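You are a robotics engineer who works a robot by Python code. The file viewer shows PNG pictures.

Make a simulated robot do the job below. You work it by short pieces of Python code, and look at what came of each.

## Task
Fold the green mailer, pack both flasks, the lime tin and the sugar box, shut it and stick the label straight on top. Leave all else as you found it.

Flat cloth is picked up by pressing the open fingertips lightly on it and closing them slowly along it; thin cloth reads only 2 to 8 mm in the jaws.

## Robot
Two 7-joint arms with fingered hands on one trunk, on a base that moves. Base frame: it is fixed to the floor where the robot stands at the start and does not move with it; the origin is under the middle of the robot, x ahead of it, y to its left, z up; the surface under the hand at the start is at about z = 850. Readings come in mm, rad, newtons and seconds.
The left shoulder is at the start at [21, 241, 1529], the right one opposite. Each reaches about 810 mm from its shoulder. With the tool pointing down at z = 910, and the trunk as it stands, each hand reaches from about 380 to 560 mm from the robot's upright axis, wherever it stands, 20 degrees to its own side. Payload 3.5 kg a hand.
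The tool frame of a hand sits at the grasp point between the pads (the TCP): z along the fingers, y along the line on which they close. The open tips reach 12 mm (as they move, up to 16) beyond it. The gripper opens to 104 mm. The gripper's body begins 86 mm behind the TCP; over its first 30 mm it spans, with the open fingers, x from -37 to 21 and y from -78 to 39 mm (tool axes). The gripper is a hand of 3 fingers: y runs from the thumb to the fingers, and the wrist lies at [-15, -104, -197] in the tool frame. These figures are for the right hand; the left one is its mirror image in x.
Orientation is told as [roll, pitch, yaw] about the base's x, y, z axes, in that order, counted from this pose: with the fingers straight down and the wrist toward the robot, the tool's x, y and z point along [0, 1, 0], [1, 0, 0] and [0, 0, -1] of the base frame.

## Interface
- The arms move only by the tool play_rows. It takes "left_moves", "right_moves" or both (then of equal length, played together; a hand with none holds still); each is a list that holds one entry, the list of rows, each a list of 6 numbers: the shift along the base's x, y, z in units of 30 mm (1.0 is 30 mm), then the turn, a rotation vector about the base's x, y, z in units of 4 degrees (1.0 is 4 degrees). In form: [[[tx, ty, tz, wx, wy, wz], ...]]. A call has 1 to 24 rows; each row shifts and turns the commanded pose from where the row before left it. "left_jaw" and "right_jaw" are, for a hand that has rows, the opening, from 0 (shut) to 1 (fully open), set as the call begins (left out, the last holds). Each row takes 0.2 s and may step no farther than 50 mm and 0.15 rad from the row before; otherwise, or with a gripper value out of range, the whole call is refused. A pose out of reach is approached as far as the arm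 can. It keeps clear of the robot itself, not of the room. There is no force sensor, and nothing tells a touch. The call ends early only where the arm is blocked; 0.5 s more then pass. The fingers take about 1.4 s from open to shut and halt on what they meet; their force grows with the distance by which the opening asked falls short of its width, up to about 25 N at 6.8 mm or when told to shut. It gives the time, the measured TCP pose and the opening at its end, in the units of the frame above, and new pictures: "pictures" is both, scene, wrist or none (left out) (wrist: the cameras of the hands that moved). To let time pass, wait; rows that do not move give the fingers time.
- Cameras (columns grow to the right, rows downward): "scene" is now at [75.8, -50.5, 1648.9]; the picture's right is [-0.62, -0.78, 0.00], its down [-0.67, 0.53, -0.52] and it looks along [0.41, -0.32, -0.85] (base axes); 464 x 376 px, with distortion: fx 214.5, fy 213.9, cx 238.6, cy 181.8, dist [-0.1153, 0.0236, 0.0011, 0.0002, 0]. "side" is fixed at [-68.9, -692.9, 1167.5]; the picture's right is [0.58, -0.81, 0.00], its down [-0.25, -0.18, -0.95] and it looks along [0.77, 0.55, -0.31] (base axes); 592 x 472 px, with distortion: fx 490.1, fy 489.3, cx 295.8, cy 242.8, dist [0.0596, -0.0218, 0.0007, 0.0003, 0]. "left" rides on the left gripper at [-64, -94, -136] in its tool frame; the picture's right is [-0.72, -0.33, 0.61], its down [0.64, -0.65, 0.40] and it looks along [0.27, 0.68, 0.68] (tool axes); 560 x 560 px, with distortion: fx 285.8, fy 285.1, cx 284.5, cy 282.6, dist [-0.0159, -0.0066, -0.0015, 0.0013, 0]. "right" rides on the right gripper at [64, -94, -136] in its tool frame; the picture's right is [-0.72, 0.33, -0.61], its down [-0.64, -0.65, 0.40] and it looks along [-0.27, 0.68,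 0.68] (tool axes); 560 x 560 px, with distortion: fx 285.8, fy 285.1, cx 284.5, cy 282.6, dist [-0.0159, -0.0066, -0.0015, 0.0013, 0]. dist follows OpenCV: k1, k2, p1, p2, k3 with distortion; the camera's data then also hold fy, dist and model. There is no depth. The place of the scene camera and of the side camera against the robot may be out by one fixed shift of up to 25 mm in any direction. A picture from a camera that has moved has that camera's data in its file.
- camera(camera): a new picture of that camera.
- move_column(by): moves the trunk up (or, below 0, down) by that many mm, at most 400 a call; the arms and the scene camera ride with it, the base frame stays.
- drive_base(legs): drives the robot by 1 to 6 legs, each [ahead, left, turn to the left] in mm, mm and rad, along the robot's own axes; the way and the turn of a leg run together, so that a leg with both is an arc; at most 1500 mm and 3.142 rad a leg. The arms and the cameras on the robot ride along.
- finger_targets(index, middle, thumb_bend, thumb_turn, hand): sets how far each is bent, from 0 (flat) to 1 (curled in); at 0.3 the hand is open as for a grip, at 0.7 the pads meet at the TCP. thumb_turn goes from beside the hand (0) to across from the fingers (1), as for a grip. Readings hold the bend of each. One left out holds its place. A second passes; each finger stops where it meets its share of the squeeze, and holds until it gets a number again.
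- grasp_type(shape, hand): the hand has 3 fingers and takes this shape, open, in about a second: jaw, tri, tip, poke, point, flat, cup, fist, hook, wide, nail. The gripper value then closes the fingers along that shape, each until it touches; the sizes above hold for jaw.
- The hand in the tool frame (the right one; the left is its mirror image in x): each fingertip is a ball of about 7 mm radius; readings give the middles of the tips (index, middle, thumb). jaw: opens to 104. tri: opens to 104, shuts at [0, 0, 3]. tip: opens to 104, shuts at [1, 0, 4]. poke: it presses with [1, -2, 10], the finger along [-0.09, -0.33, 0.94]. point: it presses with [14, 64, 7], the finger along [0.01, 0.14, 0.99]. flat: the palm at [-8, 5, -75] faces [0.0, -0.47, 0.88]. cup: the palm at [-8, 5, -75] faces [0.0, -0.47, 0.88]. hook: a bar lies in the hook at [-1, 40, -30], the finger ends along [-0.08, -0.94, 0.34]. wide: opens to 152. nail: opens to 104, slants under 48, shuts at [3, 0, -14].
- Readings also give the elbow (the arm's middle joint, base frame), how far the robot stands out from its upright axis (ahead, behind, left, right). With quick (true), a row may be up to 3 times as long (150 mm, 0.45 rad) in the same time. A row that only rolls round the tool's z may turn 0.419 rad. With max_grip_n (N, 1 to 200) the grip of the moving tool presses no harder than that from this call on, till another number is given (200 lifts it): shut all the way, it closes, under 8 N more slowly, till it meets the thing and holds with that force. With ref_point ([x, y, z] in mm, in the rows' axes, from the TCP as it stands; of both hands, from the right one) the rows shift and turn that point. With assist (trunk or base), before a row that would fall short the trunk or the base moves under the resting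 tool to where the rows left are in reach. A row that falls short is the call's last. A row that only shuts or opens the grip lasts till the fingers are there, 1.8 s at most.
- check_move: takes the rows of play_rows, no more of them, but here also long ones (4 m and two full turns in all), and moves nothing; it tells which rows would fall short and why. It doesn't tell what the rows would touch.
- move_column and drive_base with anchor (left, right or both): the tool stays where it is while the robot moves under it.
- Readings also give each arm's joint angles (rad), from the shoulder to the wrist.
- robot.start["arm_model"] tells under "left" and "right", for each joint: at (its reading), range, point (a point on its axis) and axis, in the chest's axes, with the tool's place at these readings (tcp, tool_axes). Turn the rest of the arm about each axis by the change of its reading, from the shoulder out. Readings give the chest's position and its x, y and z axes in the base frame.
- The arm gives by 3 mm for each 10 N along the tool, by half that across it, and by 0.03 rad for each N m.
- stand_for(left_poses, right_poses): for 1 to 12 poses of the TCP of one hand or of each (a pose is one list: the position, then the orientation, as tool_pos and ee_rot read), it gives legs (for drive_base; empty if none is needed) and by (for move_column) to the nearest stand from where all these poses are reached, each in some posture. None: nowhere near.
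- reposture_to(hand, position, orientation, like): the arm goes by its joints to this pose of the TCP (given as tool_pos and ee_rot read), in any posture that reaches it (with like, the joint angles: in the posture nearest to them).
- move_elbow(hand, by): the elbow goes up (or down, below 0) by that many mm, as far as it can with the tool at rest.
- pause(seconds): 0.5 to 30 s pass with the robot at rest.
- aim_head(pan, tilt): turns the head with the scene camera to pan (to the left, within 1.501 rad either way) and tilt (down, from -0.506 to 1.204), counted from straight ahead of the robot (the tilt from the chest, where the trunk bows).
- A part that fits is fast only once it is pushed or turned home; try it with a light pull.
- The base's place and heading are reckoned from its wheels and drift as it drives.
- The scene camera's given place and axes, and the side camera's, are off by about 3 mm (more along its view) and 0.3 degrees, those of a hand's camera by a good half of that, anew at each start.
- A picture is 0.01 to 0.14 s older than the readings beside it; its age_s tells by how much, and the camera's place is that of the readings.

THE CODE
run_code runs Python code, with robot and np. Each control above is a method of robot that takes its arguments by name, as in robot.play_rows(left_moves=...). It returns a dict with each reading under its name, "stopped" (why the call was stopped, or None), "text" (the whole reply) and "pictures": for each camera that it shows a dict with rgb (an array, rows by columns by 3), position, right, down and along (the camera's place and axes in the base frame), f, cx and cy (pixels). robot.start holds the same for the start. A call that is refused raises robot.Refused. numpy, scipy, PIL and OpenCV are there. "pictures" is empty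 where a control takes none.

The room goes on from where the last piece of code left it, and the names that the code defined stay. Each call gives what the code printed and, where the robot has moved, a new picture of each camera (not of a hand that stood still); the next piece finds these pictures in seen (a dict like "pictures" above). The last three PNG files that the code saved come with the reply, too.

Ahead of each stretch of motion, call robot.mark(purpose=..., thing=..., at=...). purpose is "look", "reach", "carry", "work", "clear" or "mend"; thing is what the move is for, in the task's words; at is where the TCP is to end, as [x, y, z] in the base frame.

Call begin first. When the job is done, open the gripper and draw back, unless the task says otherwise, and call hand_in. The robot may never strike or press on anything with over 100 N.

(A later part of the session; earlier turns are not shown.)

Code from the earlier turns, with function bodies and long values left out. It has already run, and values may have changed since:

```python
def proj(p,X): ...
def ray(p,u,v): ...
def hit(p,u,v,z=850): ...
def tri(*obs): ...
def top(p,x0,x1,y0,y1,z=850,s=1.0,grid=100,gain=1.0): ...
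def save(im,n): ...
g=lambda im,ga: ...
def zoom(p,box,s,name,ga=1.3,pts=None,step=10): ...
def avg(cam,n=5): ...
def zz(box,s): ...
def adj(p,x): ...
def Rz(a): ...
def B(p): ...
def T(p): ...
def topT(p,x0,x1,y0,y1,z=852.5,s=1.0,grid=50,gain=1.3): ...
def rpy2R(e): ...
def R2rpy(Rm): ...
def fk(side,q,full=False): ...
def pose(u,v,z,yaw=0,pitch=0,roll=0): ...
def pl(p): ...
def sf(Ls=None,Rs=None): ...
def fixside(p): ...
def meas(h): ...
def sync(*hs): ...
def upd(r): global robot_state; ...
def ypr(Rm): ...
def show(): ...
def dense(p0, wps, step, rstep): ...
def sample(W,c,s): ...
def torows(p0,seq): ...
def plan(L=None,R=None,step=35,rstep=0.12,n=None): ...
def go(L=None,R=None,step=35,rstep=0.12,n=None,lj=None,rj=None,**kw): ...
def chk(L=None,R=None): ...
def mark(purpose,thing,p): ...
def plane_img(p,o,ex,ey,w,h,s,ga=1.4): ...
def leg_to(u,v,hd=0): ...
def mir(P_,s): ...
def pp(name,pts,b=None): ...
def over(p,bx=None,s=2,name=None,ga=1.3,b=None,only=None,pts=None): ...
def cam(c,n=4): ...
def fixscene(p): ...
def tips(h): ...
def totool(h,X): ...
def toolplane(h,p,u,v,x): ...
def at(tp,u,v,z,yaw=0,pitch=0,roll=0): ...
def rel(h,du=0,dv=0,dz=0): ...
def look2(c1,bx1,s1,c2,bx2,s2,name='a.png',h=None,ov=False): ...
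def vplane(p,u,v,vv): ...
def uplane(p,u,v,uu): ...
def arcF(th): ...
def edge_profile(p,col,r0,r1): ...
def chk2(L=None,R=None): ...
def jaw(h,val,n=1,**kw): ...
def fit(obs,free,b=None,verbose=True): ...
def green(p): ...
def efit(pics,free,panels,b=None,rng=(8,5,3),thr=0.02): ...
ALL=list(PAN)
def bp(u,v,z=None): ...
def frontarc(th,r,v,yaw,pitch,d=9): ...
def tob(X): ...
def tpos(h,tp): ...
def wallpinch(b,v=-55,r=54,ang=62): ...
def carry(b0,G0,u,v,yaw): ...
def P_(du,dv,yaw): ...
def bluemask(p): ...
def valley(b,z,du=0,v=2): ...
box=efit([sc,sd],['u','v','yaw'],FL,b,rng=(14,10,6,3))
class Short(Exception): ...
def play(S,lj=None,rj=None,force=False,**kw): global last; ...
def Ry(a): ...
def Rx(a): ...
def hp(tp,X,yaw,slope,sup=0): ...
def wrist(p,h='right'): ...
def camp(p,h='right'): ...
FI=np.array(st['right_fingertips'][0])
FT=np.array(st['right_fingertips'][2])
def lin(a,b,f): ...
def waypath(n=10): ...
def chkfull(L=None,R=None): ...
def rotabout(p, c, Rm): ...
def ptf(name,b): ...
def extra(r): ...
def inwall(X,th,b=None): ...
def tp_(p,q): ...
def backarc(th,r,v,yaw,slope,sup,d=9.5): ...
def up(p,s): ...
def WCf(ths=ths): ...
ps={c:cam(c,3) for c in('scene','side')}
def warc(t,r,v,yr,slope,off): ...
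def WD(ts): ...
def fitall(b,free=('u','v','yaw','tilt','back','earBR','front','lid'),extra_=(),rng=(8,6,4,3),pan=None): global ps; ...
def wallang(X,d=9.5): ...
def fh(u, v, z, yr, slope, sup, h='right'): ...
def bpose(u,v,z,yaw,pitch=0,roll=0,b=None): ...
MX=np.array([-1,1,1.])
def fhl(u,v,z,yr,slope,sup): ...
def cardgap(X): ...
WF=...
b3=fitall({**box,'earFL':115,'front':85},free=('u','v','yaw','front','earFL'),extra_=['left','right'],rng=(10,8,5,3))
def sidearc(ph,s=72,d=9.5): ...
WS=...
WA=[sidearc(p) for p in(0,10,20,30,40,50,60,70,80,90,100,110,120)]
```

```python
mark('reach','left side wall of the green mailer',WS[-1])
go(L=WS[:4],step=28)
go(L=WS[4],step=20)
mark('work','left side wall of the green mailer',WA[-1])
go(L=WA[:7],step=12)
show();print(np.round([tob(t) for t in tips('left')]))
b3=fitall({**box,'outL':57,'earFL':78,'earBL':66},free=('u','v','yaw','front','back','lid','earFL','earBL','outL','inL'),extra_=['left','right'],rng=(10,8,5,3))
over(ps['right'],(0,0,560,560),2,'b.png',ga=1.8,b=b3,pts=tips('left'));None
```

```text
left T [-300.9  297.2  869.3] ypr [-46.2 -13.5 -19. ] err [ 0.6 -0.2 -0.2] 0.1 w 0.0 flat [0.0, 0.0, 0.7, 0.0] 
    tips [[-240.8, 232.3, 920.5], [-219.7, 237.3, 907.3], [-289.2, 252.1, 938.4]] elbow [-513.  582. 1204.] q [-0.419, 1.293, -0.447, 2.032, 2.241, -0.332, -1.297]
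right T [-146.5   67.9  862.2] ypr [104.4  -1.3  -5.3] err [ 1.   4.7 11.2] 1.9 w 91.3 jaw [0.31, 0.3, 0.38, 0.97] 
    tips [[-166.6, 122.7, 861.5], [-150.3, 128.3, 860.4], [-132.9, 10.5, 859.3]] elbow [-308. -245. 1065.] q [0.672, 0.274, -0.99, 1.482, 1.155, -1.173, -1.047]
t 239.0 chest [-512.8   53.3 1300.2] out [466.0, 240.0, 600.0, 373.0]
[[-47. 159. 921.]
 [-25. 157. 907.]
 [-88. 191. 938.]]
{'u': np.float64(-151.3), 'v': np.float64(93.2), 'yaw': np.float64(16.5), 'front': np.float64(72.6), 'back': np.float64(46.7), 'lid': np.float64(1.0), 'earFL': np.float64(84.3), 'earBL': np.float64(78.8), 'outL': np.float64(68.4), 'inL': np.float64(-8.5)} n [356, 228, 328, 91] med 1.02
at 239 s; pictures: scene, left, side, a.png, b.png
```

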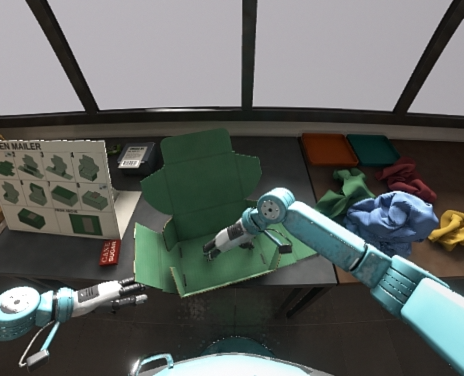

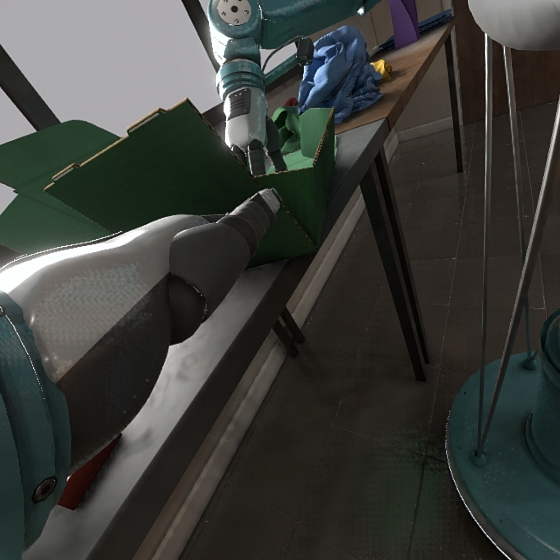

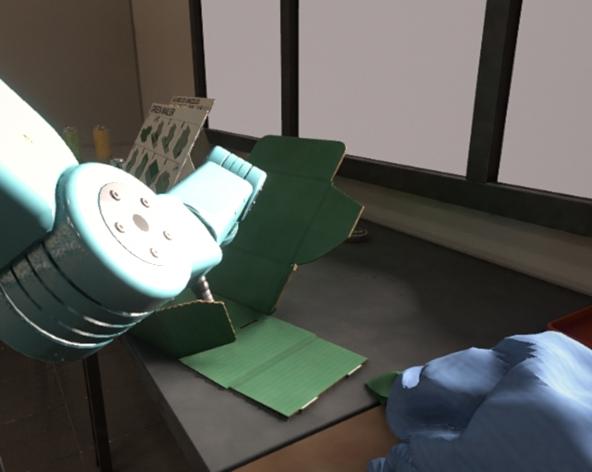

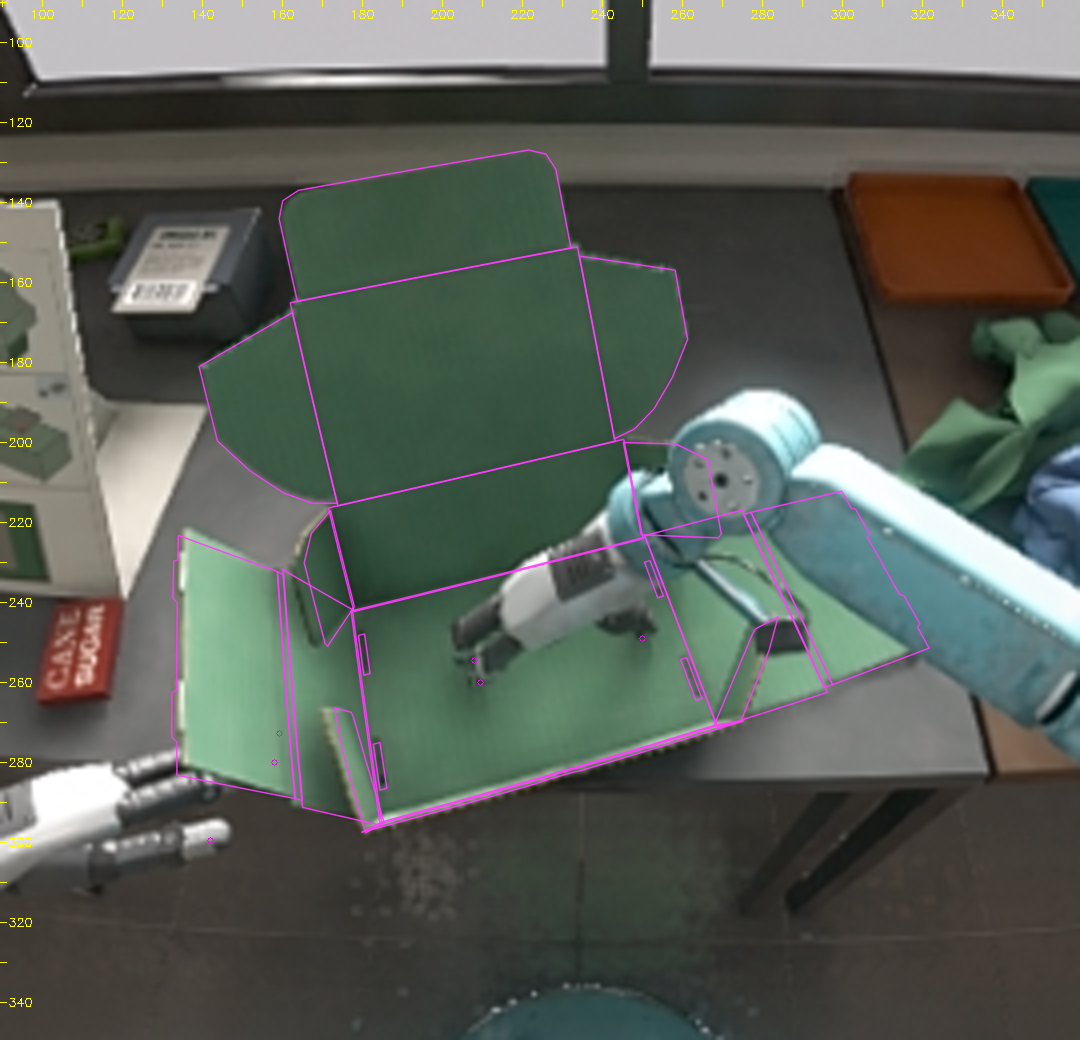

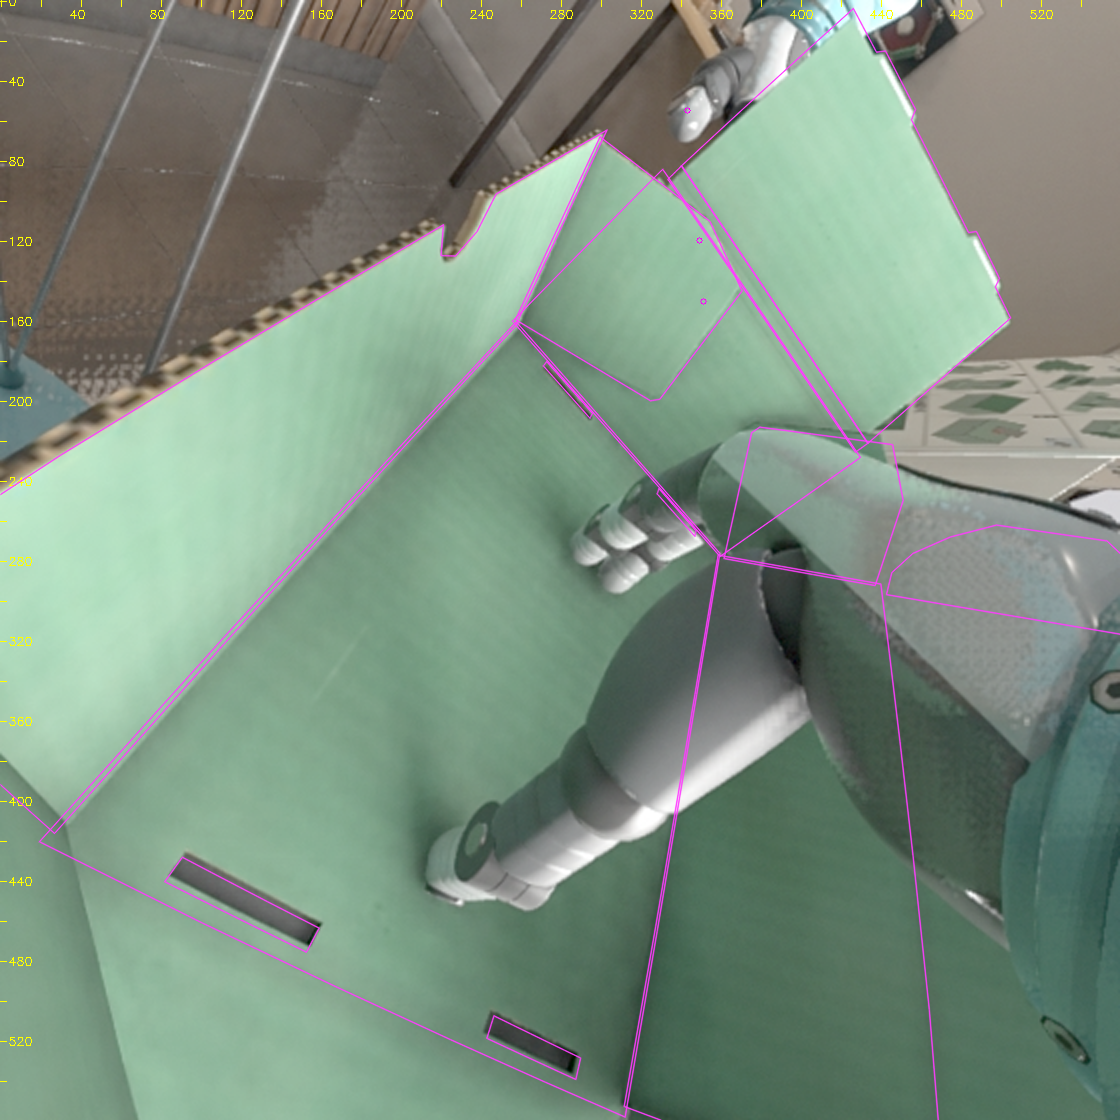

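```python
go(L=WA[7:12],step=12)
show();print(np.round([tob(t) for t in tips('left')]))
b3=fitall({**box,'outL':110,'earFL':125,'earBL':115,'front':70,'back':46,'inL':0},free=('u','v','yaw','front','back','lid','earFL','earBL','outL','inL'),extra_=['left','right'],rng=(10,8,5,3))
over(ps['right'],(0,0,560,560),2,'b.png',ga=1.8,b=b3,pts=tips('left'));None
```

```text
left T [-262.7  258.5  897.8] ypr [-53.5  -5.6 -25.3] err [ 0.1  0.3 -1.1] 0.3 w 96.1 flat [0.0, 0.01, 0.7, 0.0] 
    tips [[-207.6, 184.1, 934.1], [-186.5, 186.5, 921.1], [-246.4, 208.9, 962.8]] elbow [-460.  567. 1173.] q [0.148, 1.187, -0.733, 2.014, 1.754, -0.688, -0.606]
right T [-146.8   67.8  862.2] ypr [104.5  -1.3  -5.3] err [ 0.7  4.6 11.2] 1.9 w 91.3 jaw [0.31, 0.3, 0.38, 0.97] 
    tips [[-167.0, 122.6, 861.5], [-150.7, 128.2, 860.4], [-133.0, 10.4, 859.3]] elbow [-308. -245. 1065.] q [0.672, 0.276, -0.99, 1.48, 1.157, -1.175, -1.049]
t 243.2 chest [-512.4   53.7 1301.2] out [466.0, 240.0, 588.0, 373.0]
[[-29. 103. 934.]
 [ -8.  99. 921.]
 [-59. 138. 963.]]
{'u': np.float64(-150.5), 'v': np.float64(94.2), 'yaw': np.float64(16.2), 'front': np.float64(60.1), 'back': np.float64(42.9), 'lid': np.float64(0.6), 'earFL': np.float64(126.1), 'earBL': np.float64(97.9), 'outL': np.float64(99.0), 'inL': np.float64(25.9)} n [407, 216, 160, 89] med 0.79
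at 244 s; pictures: scene, left, side, a.png, b.png
```

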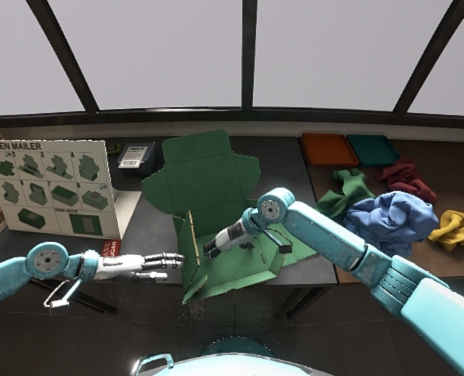

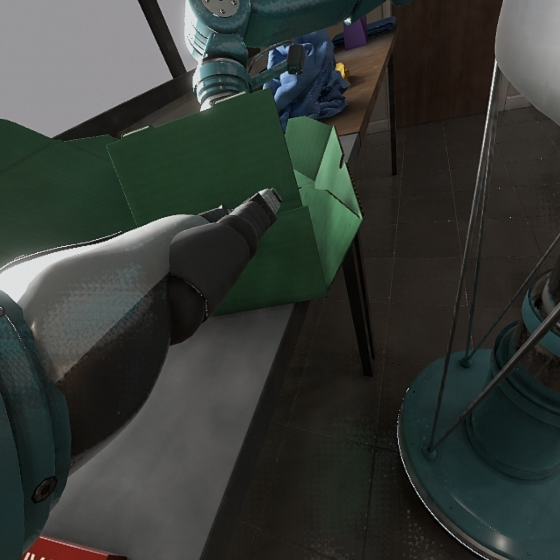

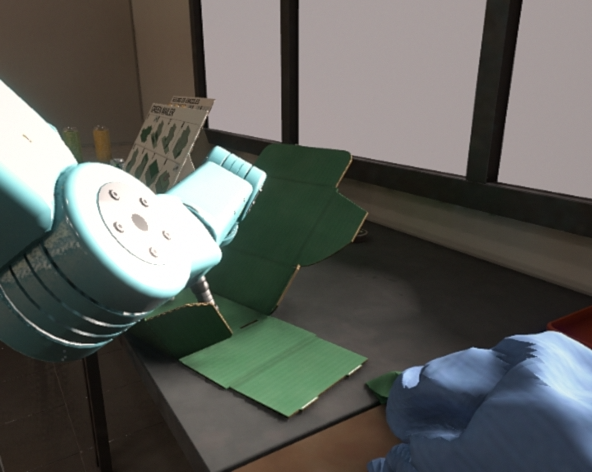

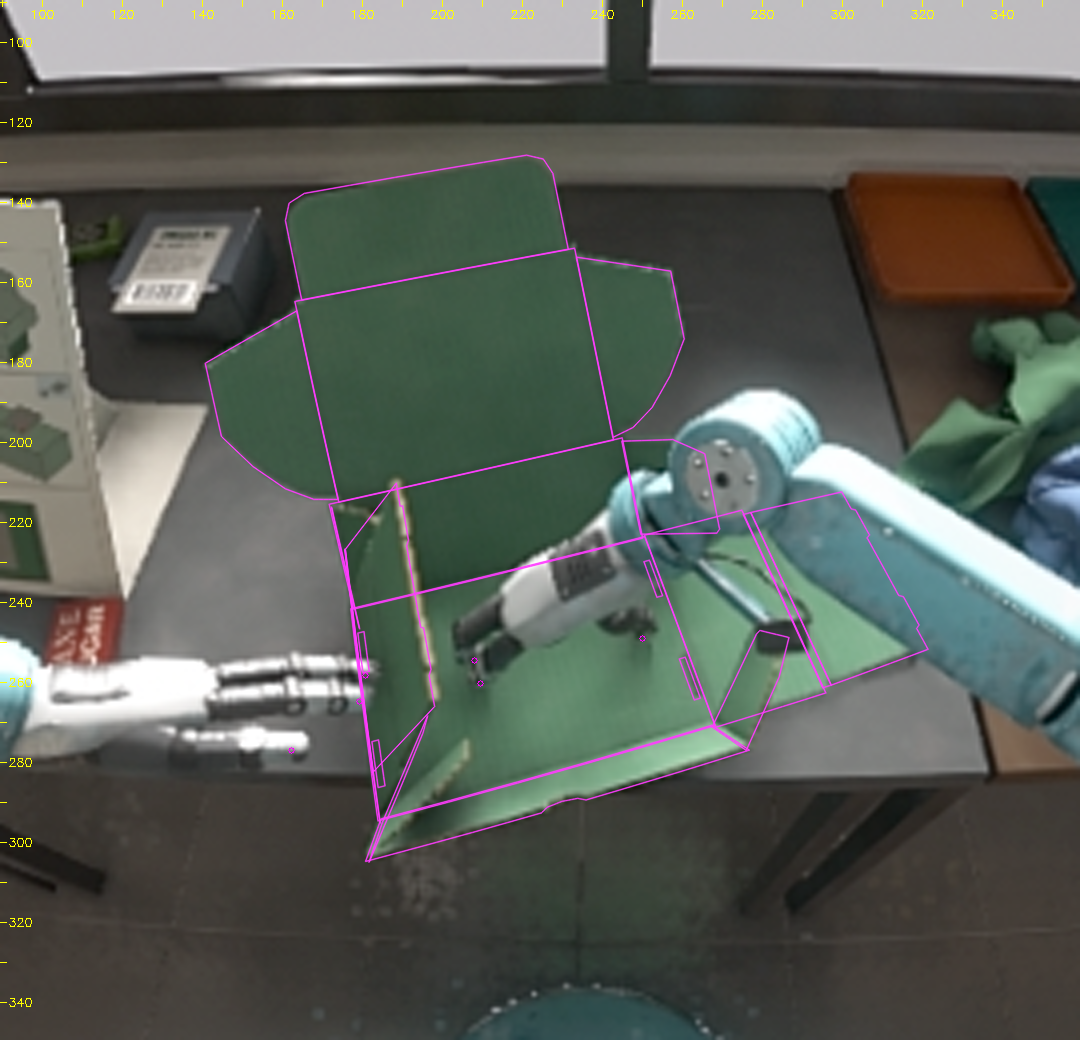

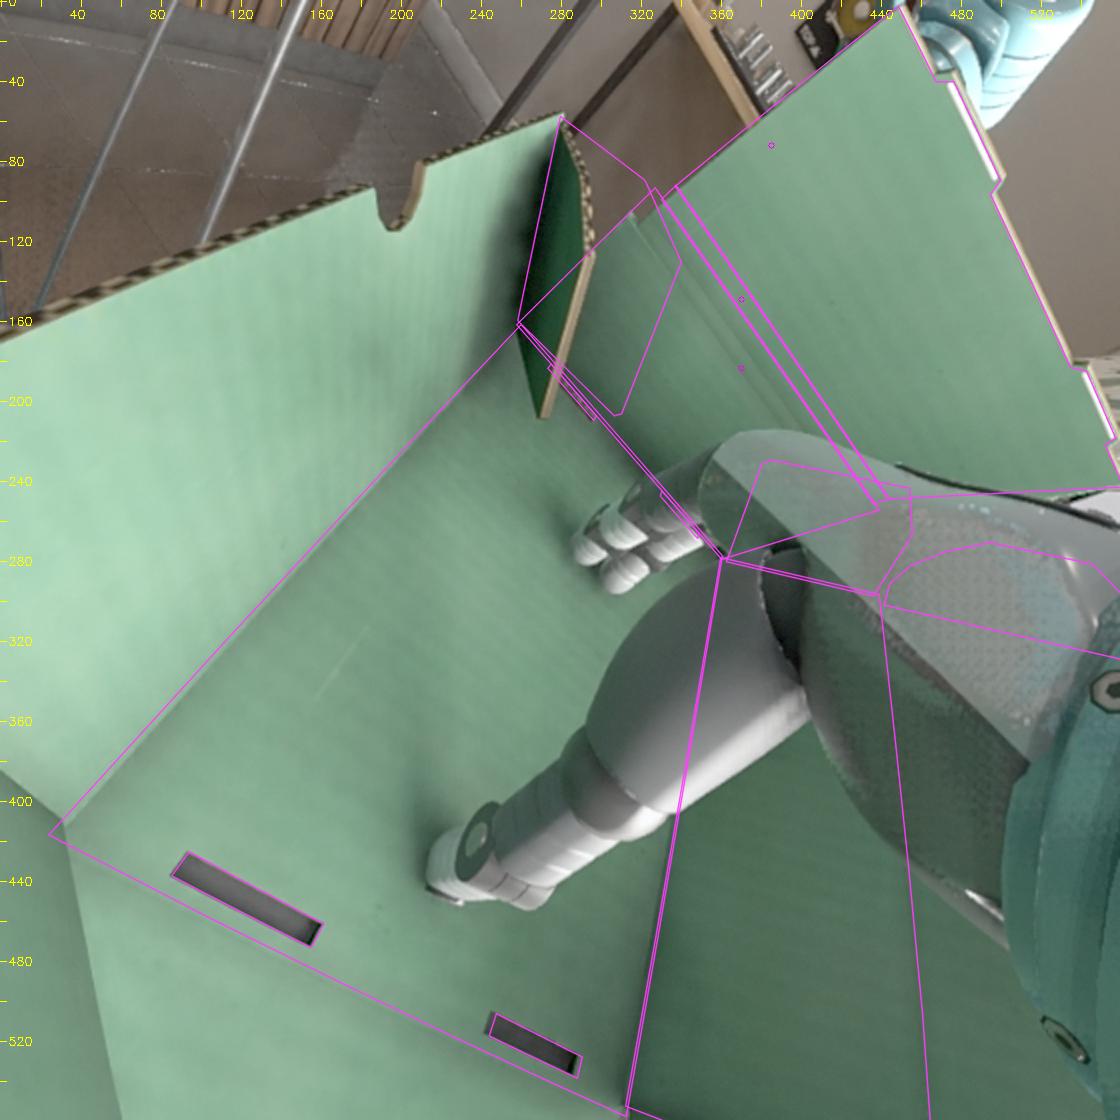

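```python
box.update(u=-151,v=93.6,yaw=16.4)
WR=[sidearc(90),sidearc(70),fhl(-10,190,58,82,24,18),fhl(-8,262,62,84,26,8)]
mark('clear','left side wall of the green mailer',WR[-1])
go(L=WR,step=25)
upd(robot.grasp_type(shape='jaw',hand='left'))
def rollp(fv,fz,pitch,span=68,u=0,b=None):   # left hand; (fv,fz) = centre of the finger tips in box coordinates
    p,Rm=bpose(u,fv,851.5+fz,-90,-pitch,0,b);return p-Rm@np.array([2,span/2,4.]),Rm
L0=rollp(222,100,56)
print(np.round(tob(T(L0[0]))),np.round(tob(wrist(L0,'left'))),np.round(tob(tp_(L0,[0,-34,4]))),np.round(tob(camp(L0,'left'))))
def earpt(th,e,r,s,sg=-1):
    t,e=np.radians([th,e]);n=s*np.sin(e);return np.array([76.7+r*np.cos(t)-n*np.sin(t),sg*(112+s*np.cos(e)),851.5+r*np.sin(t)+n*np.cos(t)])
G0=bpose(*earpt(48,49,42,52),120,-12,0)
Gup=(G0[0]-G0[1][:,2]*55,G0[1])
print(np.round(tob(T(Gup[0]))),np.round(tob(wrist(G0))),np.round(tob(camp(G0,'right'))))
RW=[bpose(0,-42,900,90,0,-4),bpose(15,-70,965,98,-4,0),Gup]
print(chkfull(L=[L0]*3,R=RW),chkfull(R=RW+[G0,bpose(*earpt(90,75,36,52),105,0,0)]))
```

```text
[ -2. 244. 926.] [ 13. 466. 949.] [ -2. 260. 895.] [-66. 410. 924.]
[  81. -156.  963.] [ 160. -262. 1080.] [  80. -282. 1022.]
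right hand would fall short: row 3 (row 3: the arm is stretched; short by 19.0 mm and 0.07 rad; the last pose is in reach with the trunk moved by -150.0 mm; with assist the robot looks for a place from which the rows are in reach) right hand would fall short: row 3, 4 (row 3: the arm is stretched; short by 16.0 mm and 0.07 rad; another posture of the arm reaches the last pose; with assist the robot looks for a place from which the rows are in reach)
at 247 s; pictures: scene, left, side
```

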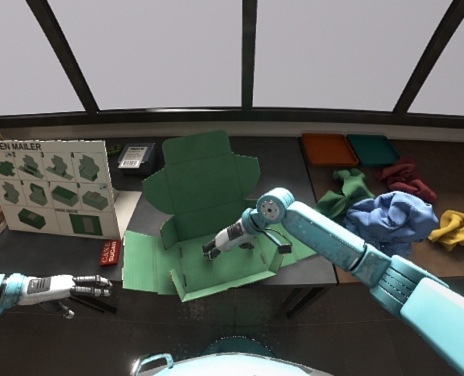

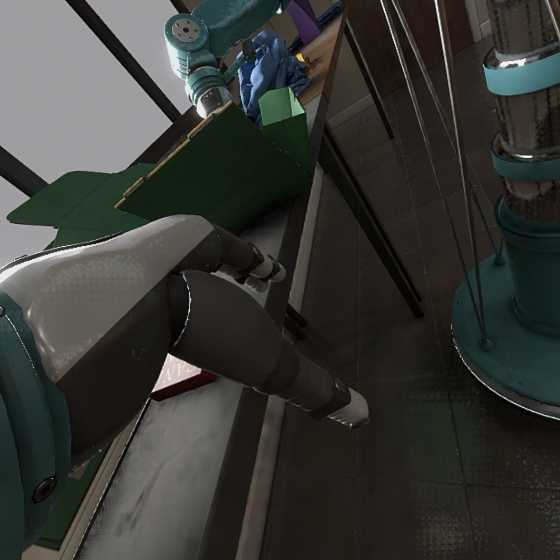

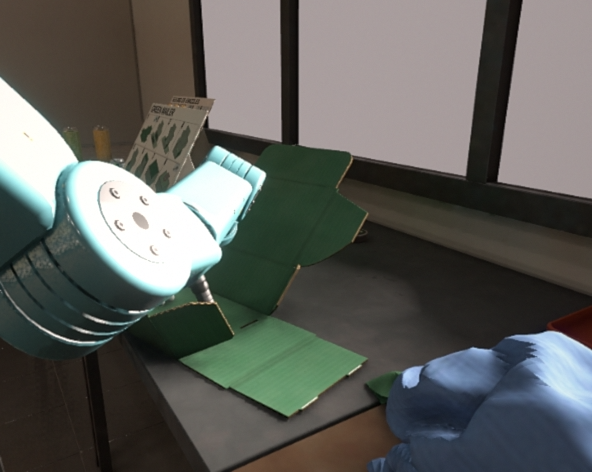

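```python
show()
b3=fitall({**box,'outL':56,'earFL':75,'earBL':70,'front':64,'back':44,'inL':0},free=('u','v','yaw','front','back','lid','earFL','earBL','outL','inL','earBR','earFR'),extra_=['left','right'],rng=(10,8,5,3))
over(ps['right'],(0,0,560,560),2,'b.png',ga=1.8,b=b3,pts=tips('left'));None
```

```text
left T [-291.8  424.6  875.3] ypr [-62.6 -11.3  -7.2] err [-1.1 -0.6  0.5] 0.2 w 99.8 jaw [0.29, 0.27, 0.32, 0.9] 
    tips [[-270.7, 369.6, 885.0], [-253.0, 373.2, 883.1], [-323.2, 463.6, 862.6]] elbow [-507.  593. 1251.] q [-0.801, 1.429, 0.019, 1.768, 2.559, -0.681, -1.852]
right T [-146.7   67.9  861.8] ypr [104.4  -1.   -5.4] err [ 0.8  4.7 10.8] 1.7 w 90.5 jaw [0.31, 0.3, 0.38, 0.97] 
    tips [[-166.9, 122.7, 860.8], [-150.6, 127.3, 861.1], [-132.8, 10.6, 859.6]] elbow [-307. -247. 1071.] q [0.674, 0.272, -0.993, 1.477, 1.152, -1.175, -1.045]
t 246.8 chest [-511.5   53.4 1301.7] out [466.0, 240.0, 602.0, 373.0]
{'u': np.float64(-151.3), 'v': np.float64(92.2), 'yaw': np.float64(16.5), 'front': np.float64(63.2), 'back': np.float64(43.9), 'lid': np.float64(-1.5), 'earFL': np.float64(81.8), 'earBL': np.float64(66.3), 'outL': np.float64(52.1), 'inL': np.float64(-2.9), 'earBR': np.float64(49.8), 'earFR': np.float64(49.2)} n [285, 238, 229, 75] med 0.8
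at 249 s; pictures: a.png, b.png
```

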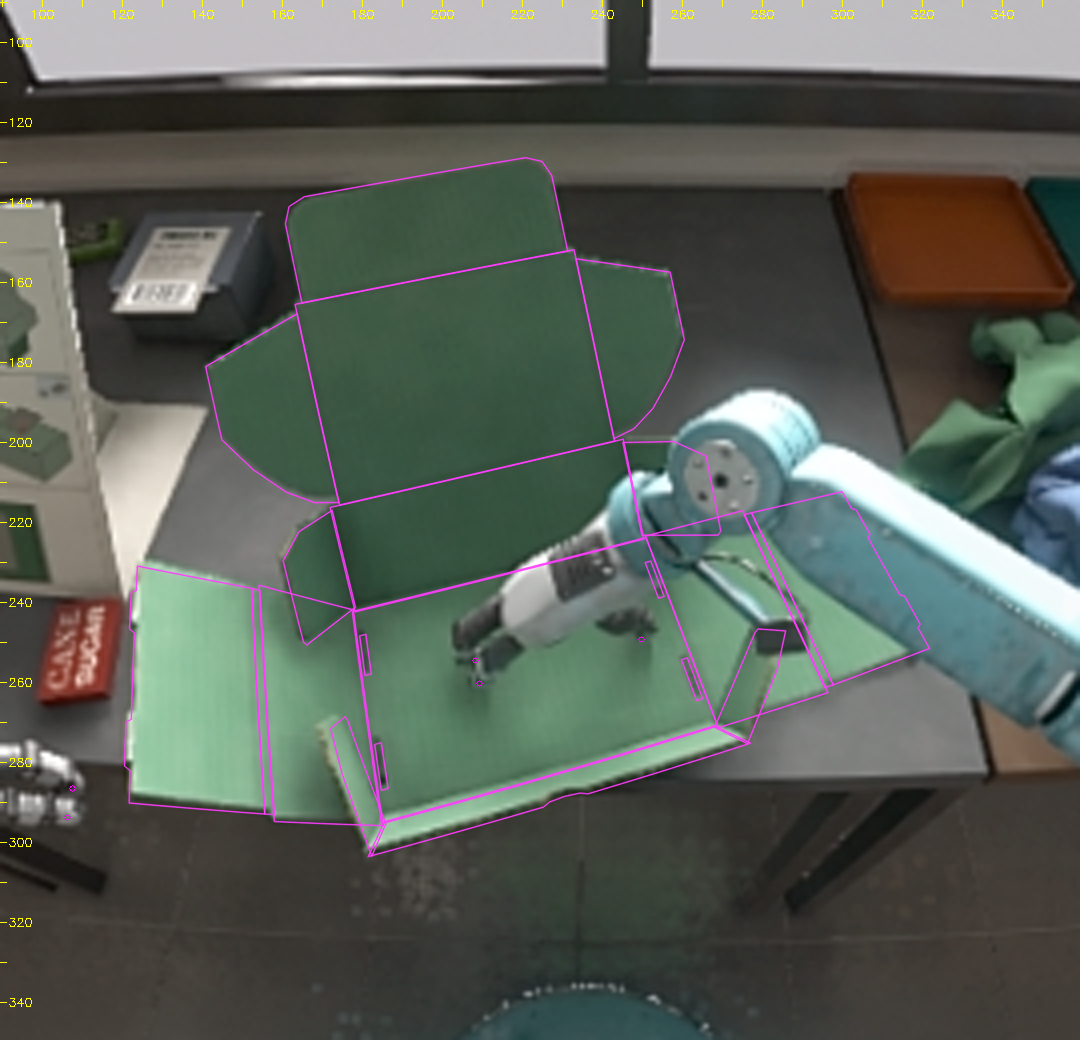

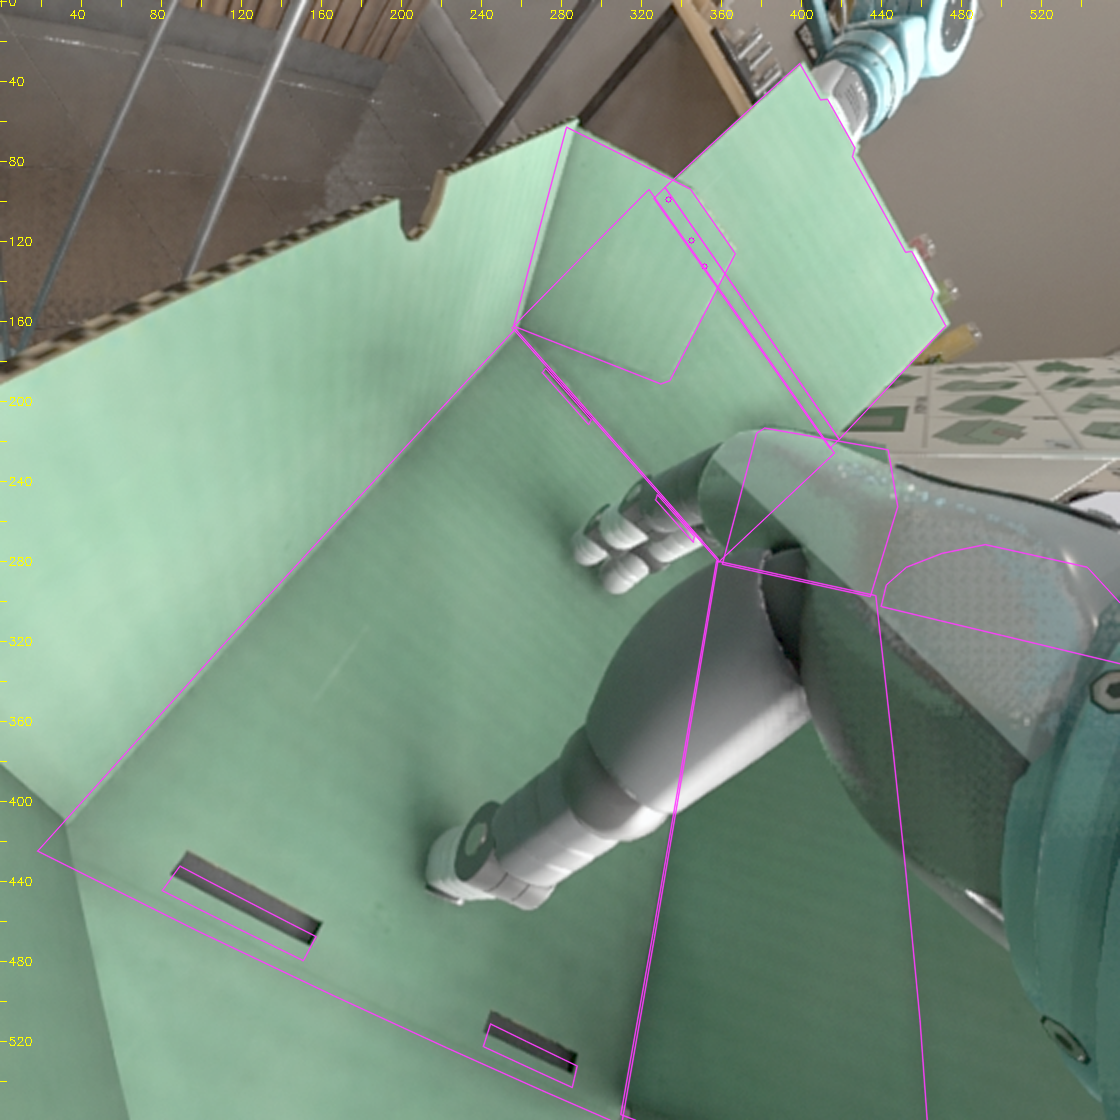

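```python
box.update({k:b3[k] for k in('back','lid','earFL','earBL','outL','earBR','earFR','front')})
N=lambda u,v=62,z=48:bpose(u,v,851.5+z,-70,-45,0)
W1=[bpose(-125,250,915,-76,-28,0),N(-142,110,56),N(-138)]
W2=[N(-128),bpose(-125,200,915,-78,-50,0),bpose(-95,258,922,-86,-55,0),L0]
G0=bpose(*earpt(44,50,42,52),102,0,0);Gup=(G0[0]+[0,0,52],G0[1])
RW=[bpose(0,-42,900,90,0,-4),bpose(18,-72,968,95,0,0),Gup]
print(chkfull(L=W1+[N(-100)]+W2),chkfull(R=RW+[G0,bpose(*earpt(90,80,36,52),100,0,0)]))
for p in W1+[N(-100)]+W2: print(np.round(wrist(p,'left')),np.round(camp(p,'left')))
print(np.round(tob(T(G0[0]))))
```

```text
every row is in reach every row is in reach
[-422.  465. 1040.] [-471.  392.  991.]
[-433.  339.  973.] [-466.  252.  937.]
[-415.  294.  965.] [-449.  207.  929.]
[-379.  305.  965.] [-412.  218.  929.]
[-406.  297.  965.] [-439.  210.  929.]
[-418.  449.  962.] [-462.  365.  930.]
[-378.  527.  950.] [-433.  447.  923.]
[-270.  544.  949.] [-330.  468.  924.]
[  79. -145.  909.]
at 251 s; pictures: scene, left, side
```

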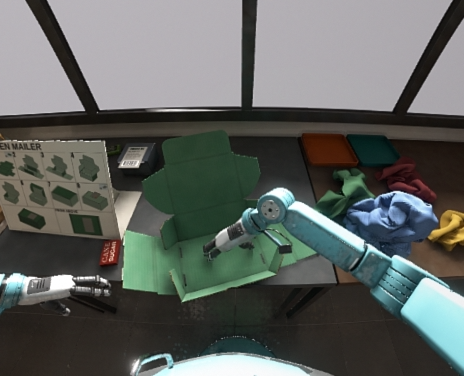

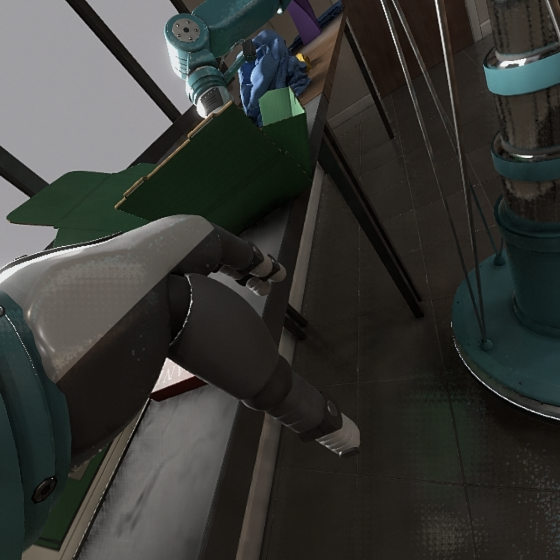

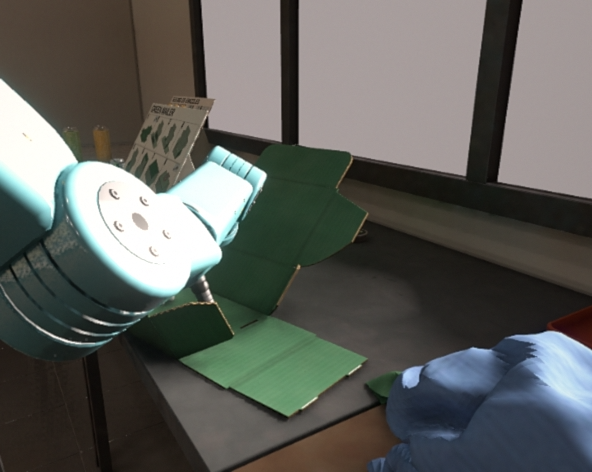

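```python
mark('work','front wall of the green mailer',N(-100))
go(L=W1,step=35,lj=0.15)
go(L=[N(-100),N(-100)],step=12)
go(L=W2[0],step=7)
mark('reach','right back ear and left inner wall of the green mailer',Gup)
go(L=W2[1],R=RW[0],step=35,lj=0.52)
go(L=W2[2:],R=RW[1:],step=25,rj=0.5)
show()
b3=fitall({**box,'front':78},free=('u','v','yaw','front','back','lid','earFL','earBL','outL','inL','earBR','earFR'),extra_=['left','right'],rng=(10,8,5,3))
over(ps['right'],(0,0,560,560),2,'b.png',ga=1.8,b=b3,pts=tips('right'));None
```

```text
left T [-223.8  328.8  925.8] ypr [-73.4 -55.7  -0.1] err [-1.9  1.4  0.3] 0.3 w 53.3 jaw [0.49, 0.49, 0.5, 1.0] 
    tips [[-223.5, 306.0, 952.0], [-207.3, 310.5, 951.9], [-228.9, 344.6, 895.1]] elbow [-514.  503. 1081.] q [-0.162, 0.764, -0.068, 1.374, 2.492, -1.421, -1.997]
right T [-32.8 -23.9 957.3] ypr [118.4  -0.2  -0.3] err [ 1.1 -0.4 -4. ] 0.4 w 51.4 jaw [0.5, 0.5, 0.5, 1.0] 
    tips [[-54.0, 2.7, 953.0], [-38.4, 9.9, 953.3], [-17.5, -53.1, 953.9]] elbow [-224. -226. 1160.] q [1.086, 0.206, -0.883, 0.922, 1.468, -1.604, -1.534]
t 260.2 chest [-512.9   51.9 1300.6] out [618.0, 240.0, 540.0, 358.0]
{'u': np.float64(-151.8), 'v': np.float64(90.0), 'yaw': np.float64(16.5), 'front': np.float64(79.8), 'back': np.float64(42.2), 'lid': np.float64(0.3), 'earFL': np.float64(82.0), 'earBL': np.float64(67.4), 'outL': np.float64(46.9), 'inL': np.float64(3.4), 'earBR': np.float64(51.2), 'earFR': np.float64(50.6)} n [381, 376, 100, 220] med 0.75
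at 260 s; pictures: scene, right, left, side, a.png, b.png
```

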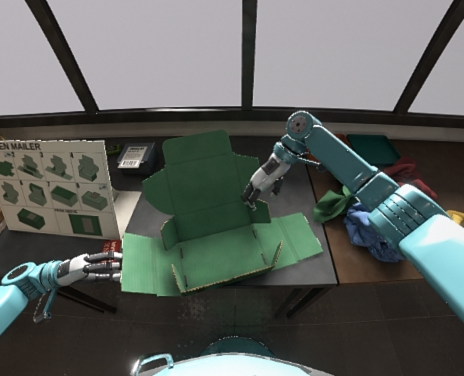

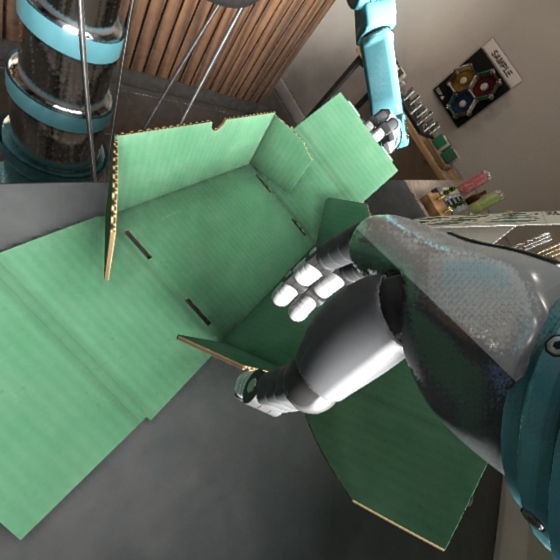

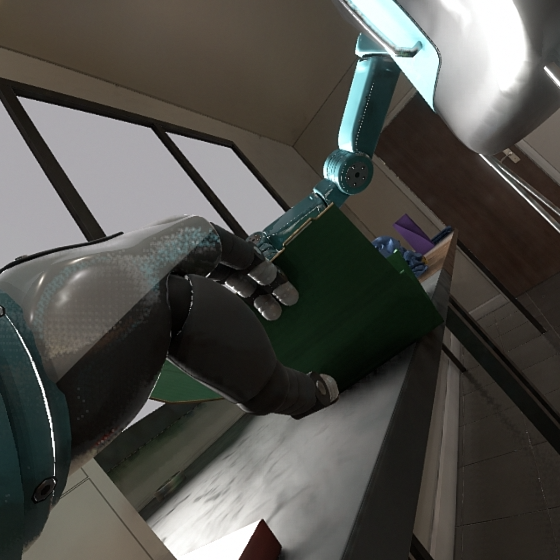

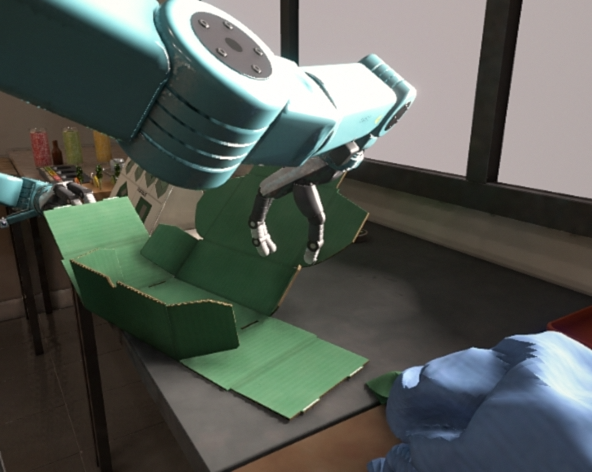

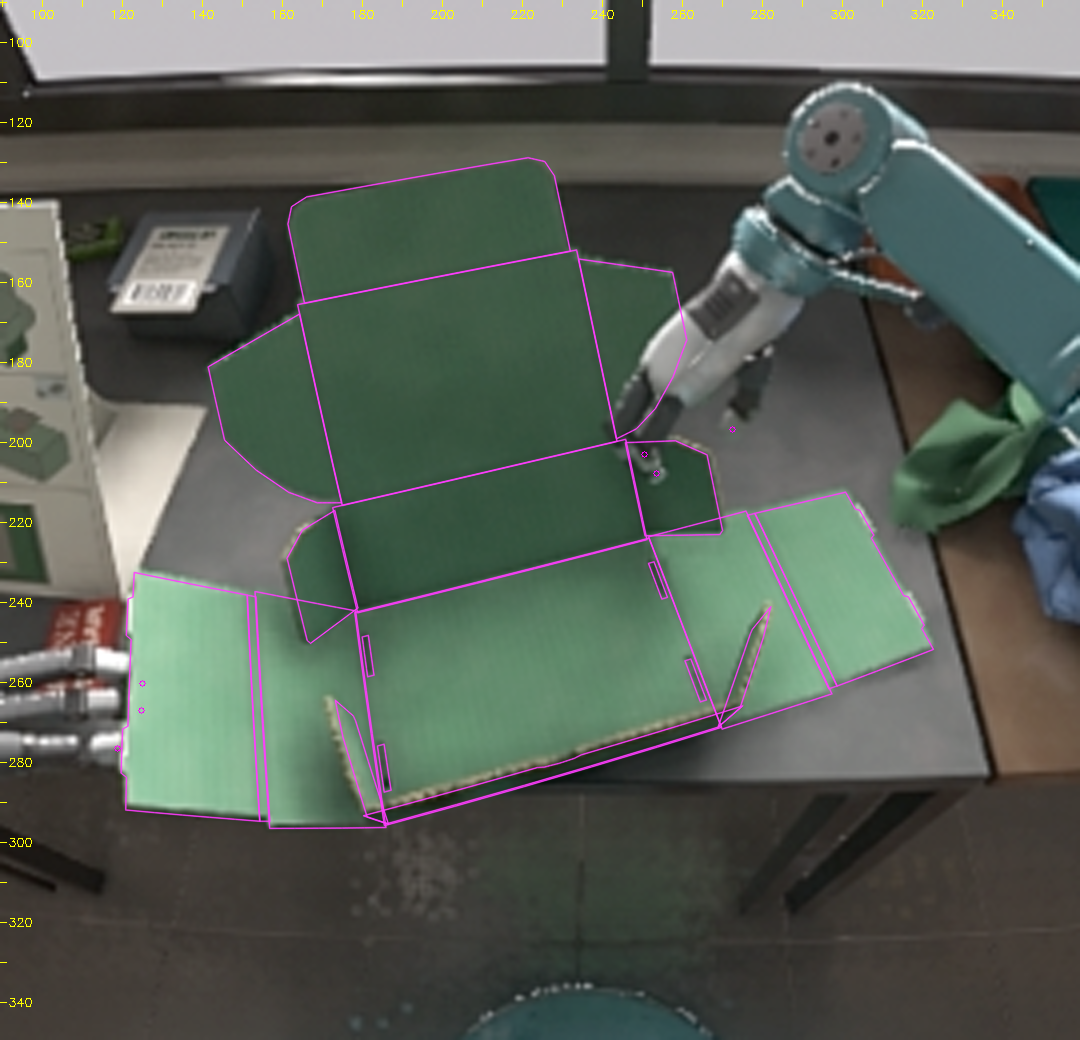

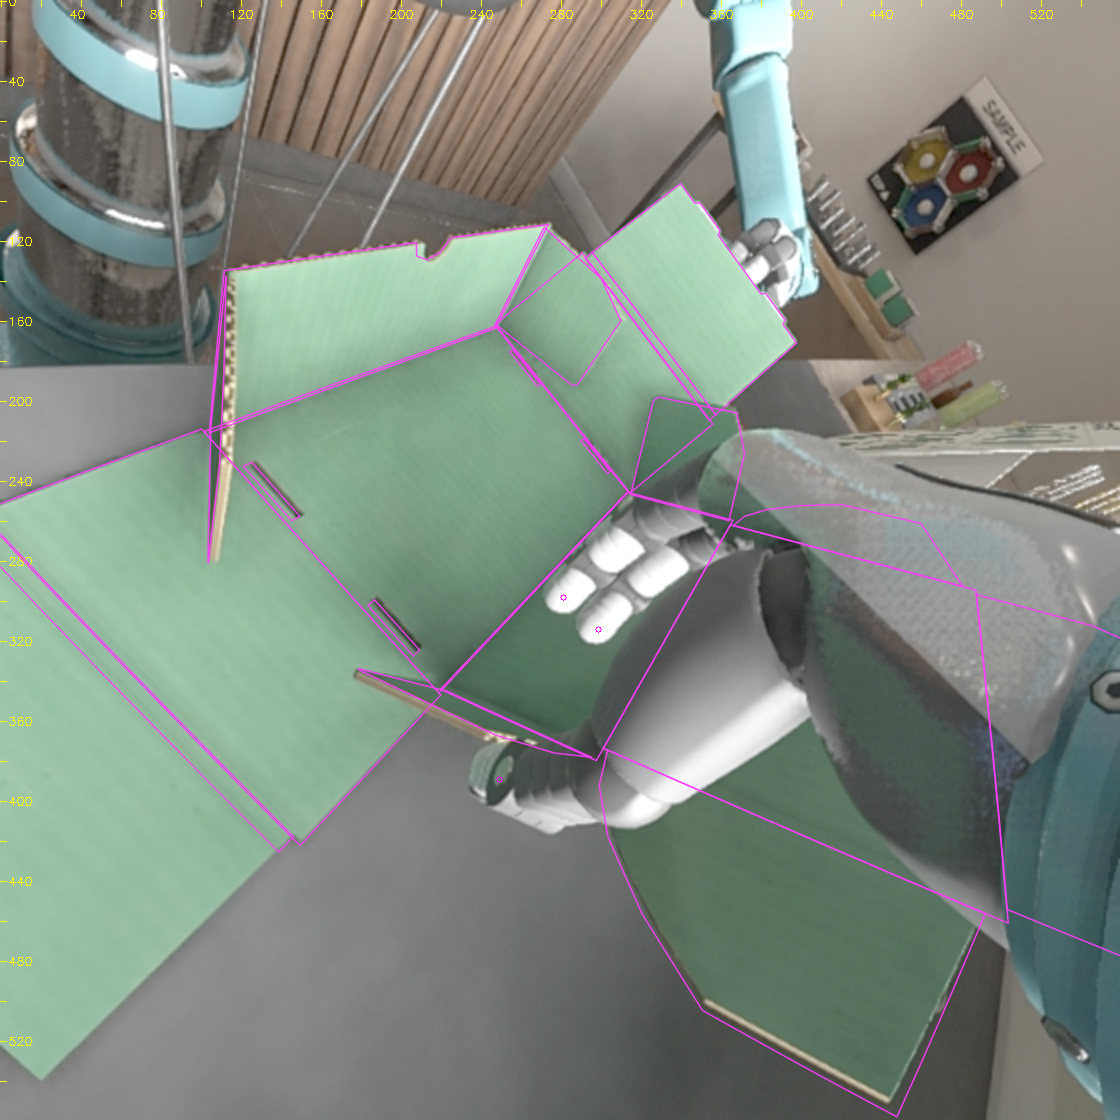

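```python
box.update({k:b3[k] for k in('u','v','yaw','front','back','lid','earFL','earBL','outL','earBR','earFR')});box['v']=91.5
G0=bpose(*earpt(42,51,41,52),104,0,0)
mark('reach','right back ear of the green mailer',G0)
go(R=G0,step=18)
jaw('right',0.0,max_grip_n=22)
show();print(np.round([tob(t) for t in tips('right')]))
b3=fitall(box,free=('u','v','yaw','back','lid','earBR'),extra_=['right'],rng=(10,8,5,3))
```

```text
left T [-223.5  328.7  925.7] ypr [-73.4 -55.6   0. ] err [-1.6  1.3  0.2] 0.4 w 53.3 jaw [0.49, 0.49, 0.5, 1.0] 
    tips [[-223.2, 305.9, 951.8], [-207.0, 310.4, 951.8], [-228.6, 344.5, 895.0]] elbow [-516.  497. 1079.] q [-0.166, 0.764, -0.066, 1.377, 2.492, -1.415, -1.998]
right T [-33.8 -24.9 905.9] ypr [ 1.204e+02  0.000e+00 -1.000e-01] err [-0.1 -0.5 -3.1] 0.2 w 12.3 jaw [0.69, 0.66, 0.62, 1.0] 
    tips [[-42.2, -21.7, 902.5], [-30.4, -8.5, 901.7], [-23.9, -41.3, 903.1]] elbow [-225. -205. 1152.] q [1.066, 0.129, -0.908, 0.705, 1.433, -1.548, -1.719]
t 263.1 chest [-512.8   52.1 1300.6] out [619.0, 240.0, 540.0, 333.0]
[[  73. -140.  902.]
 [  88. -130.  902.]
 [  85. -164.  903.]]
{'u': np.float64(-147.8), 'v': np.float64(90.9), 'yaw': np.float64(15.0), 'back': np.float64(43.9), 'lid': np.float64(-5.2), 'earBR': np.float64(47.9)} n [401, 361, 164] med 0.85
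at 263 s; pictures: scene, right, side, a.png
```

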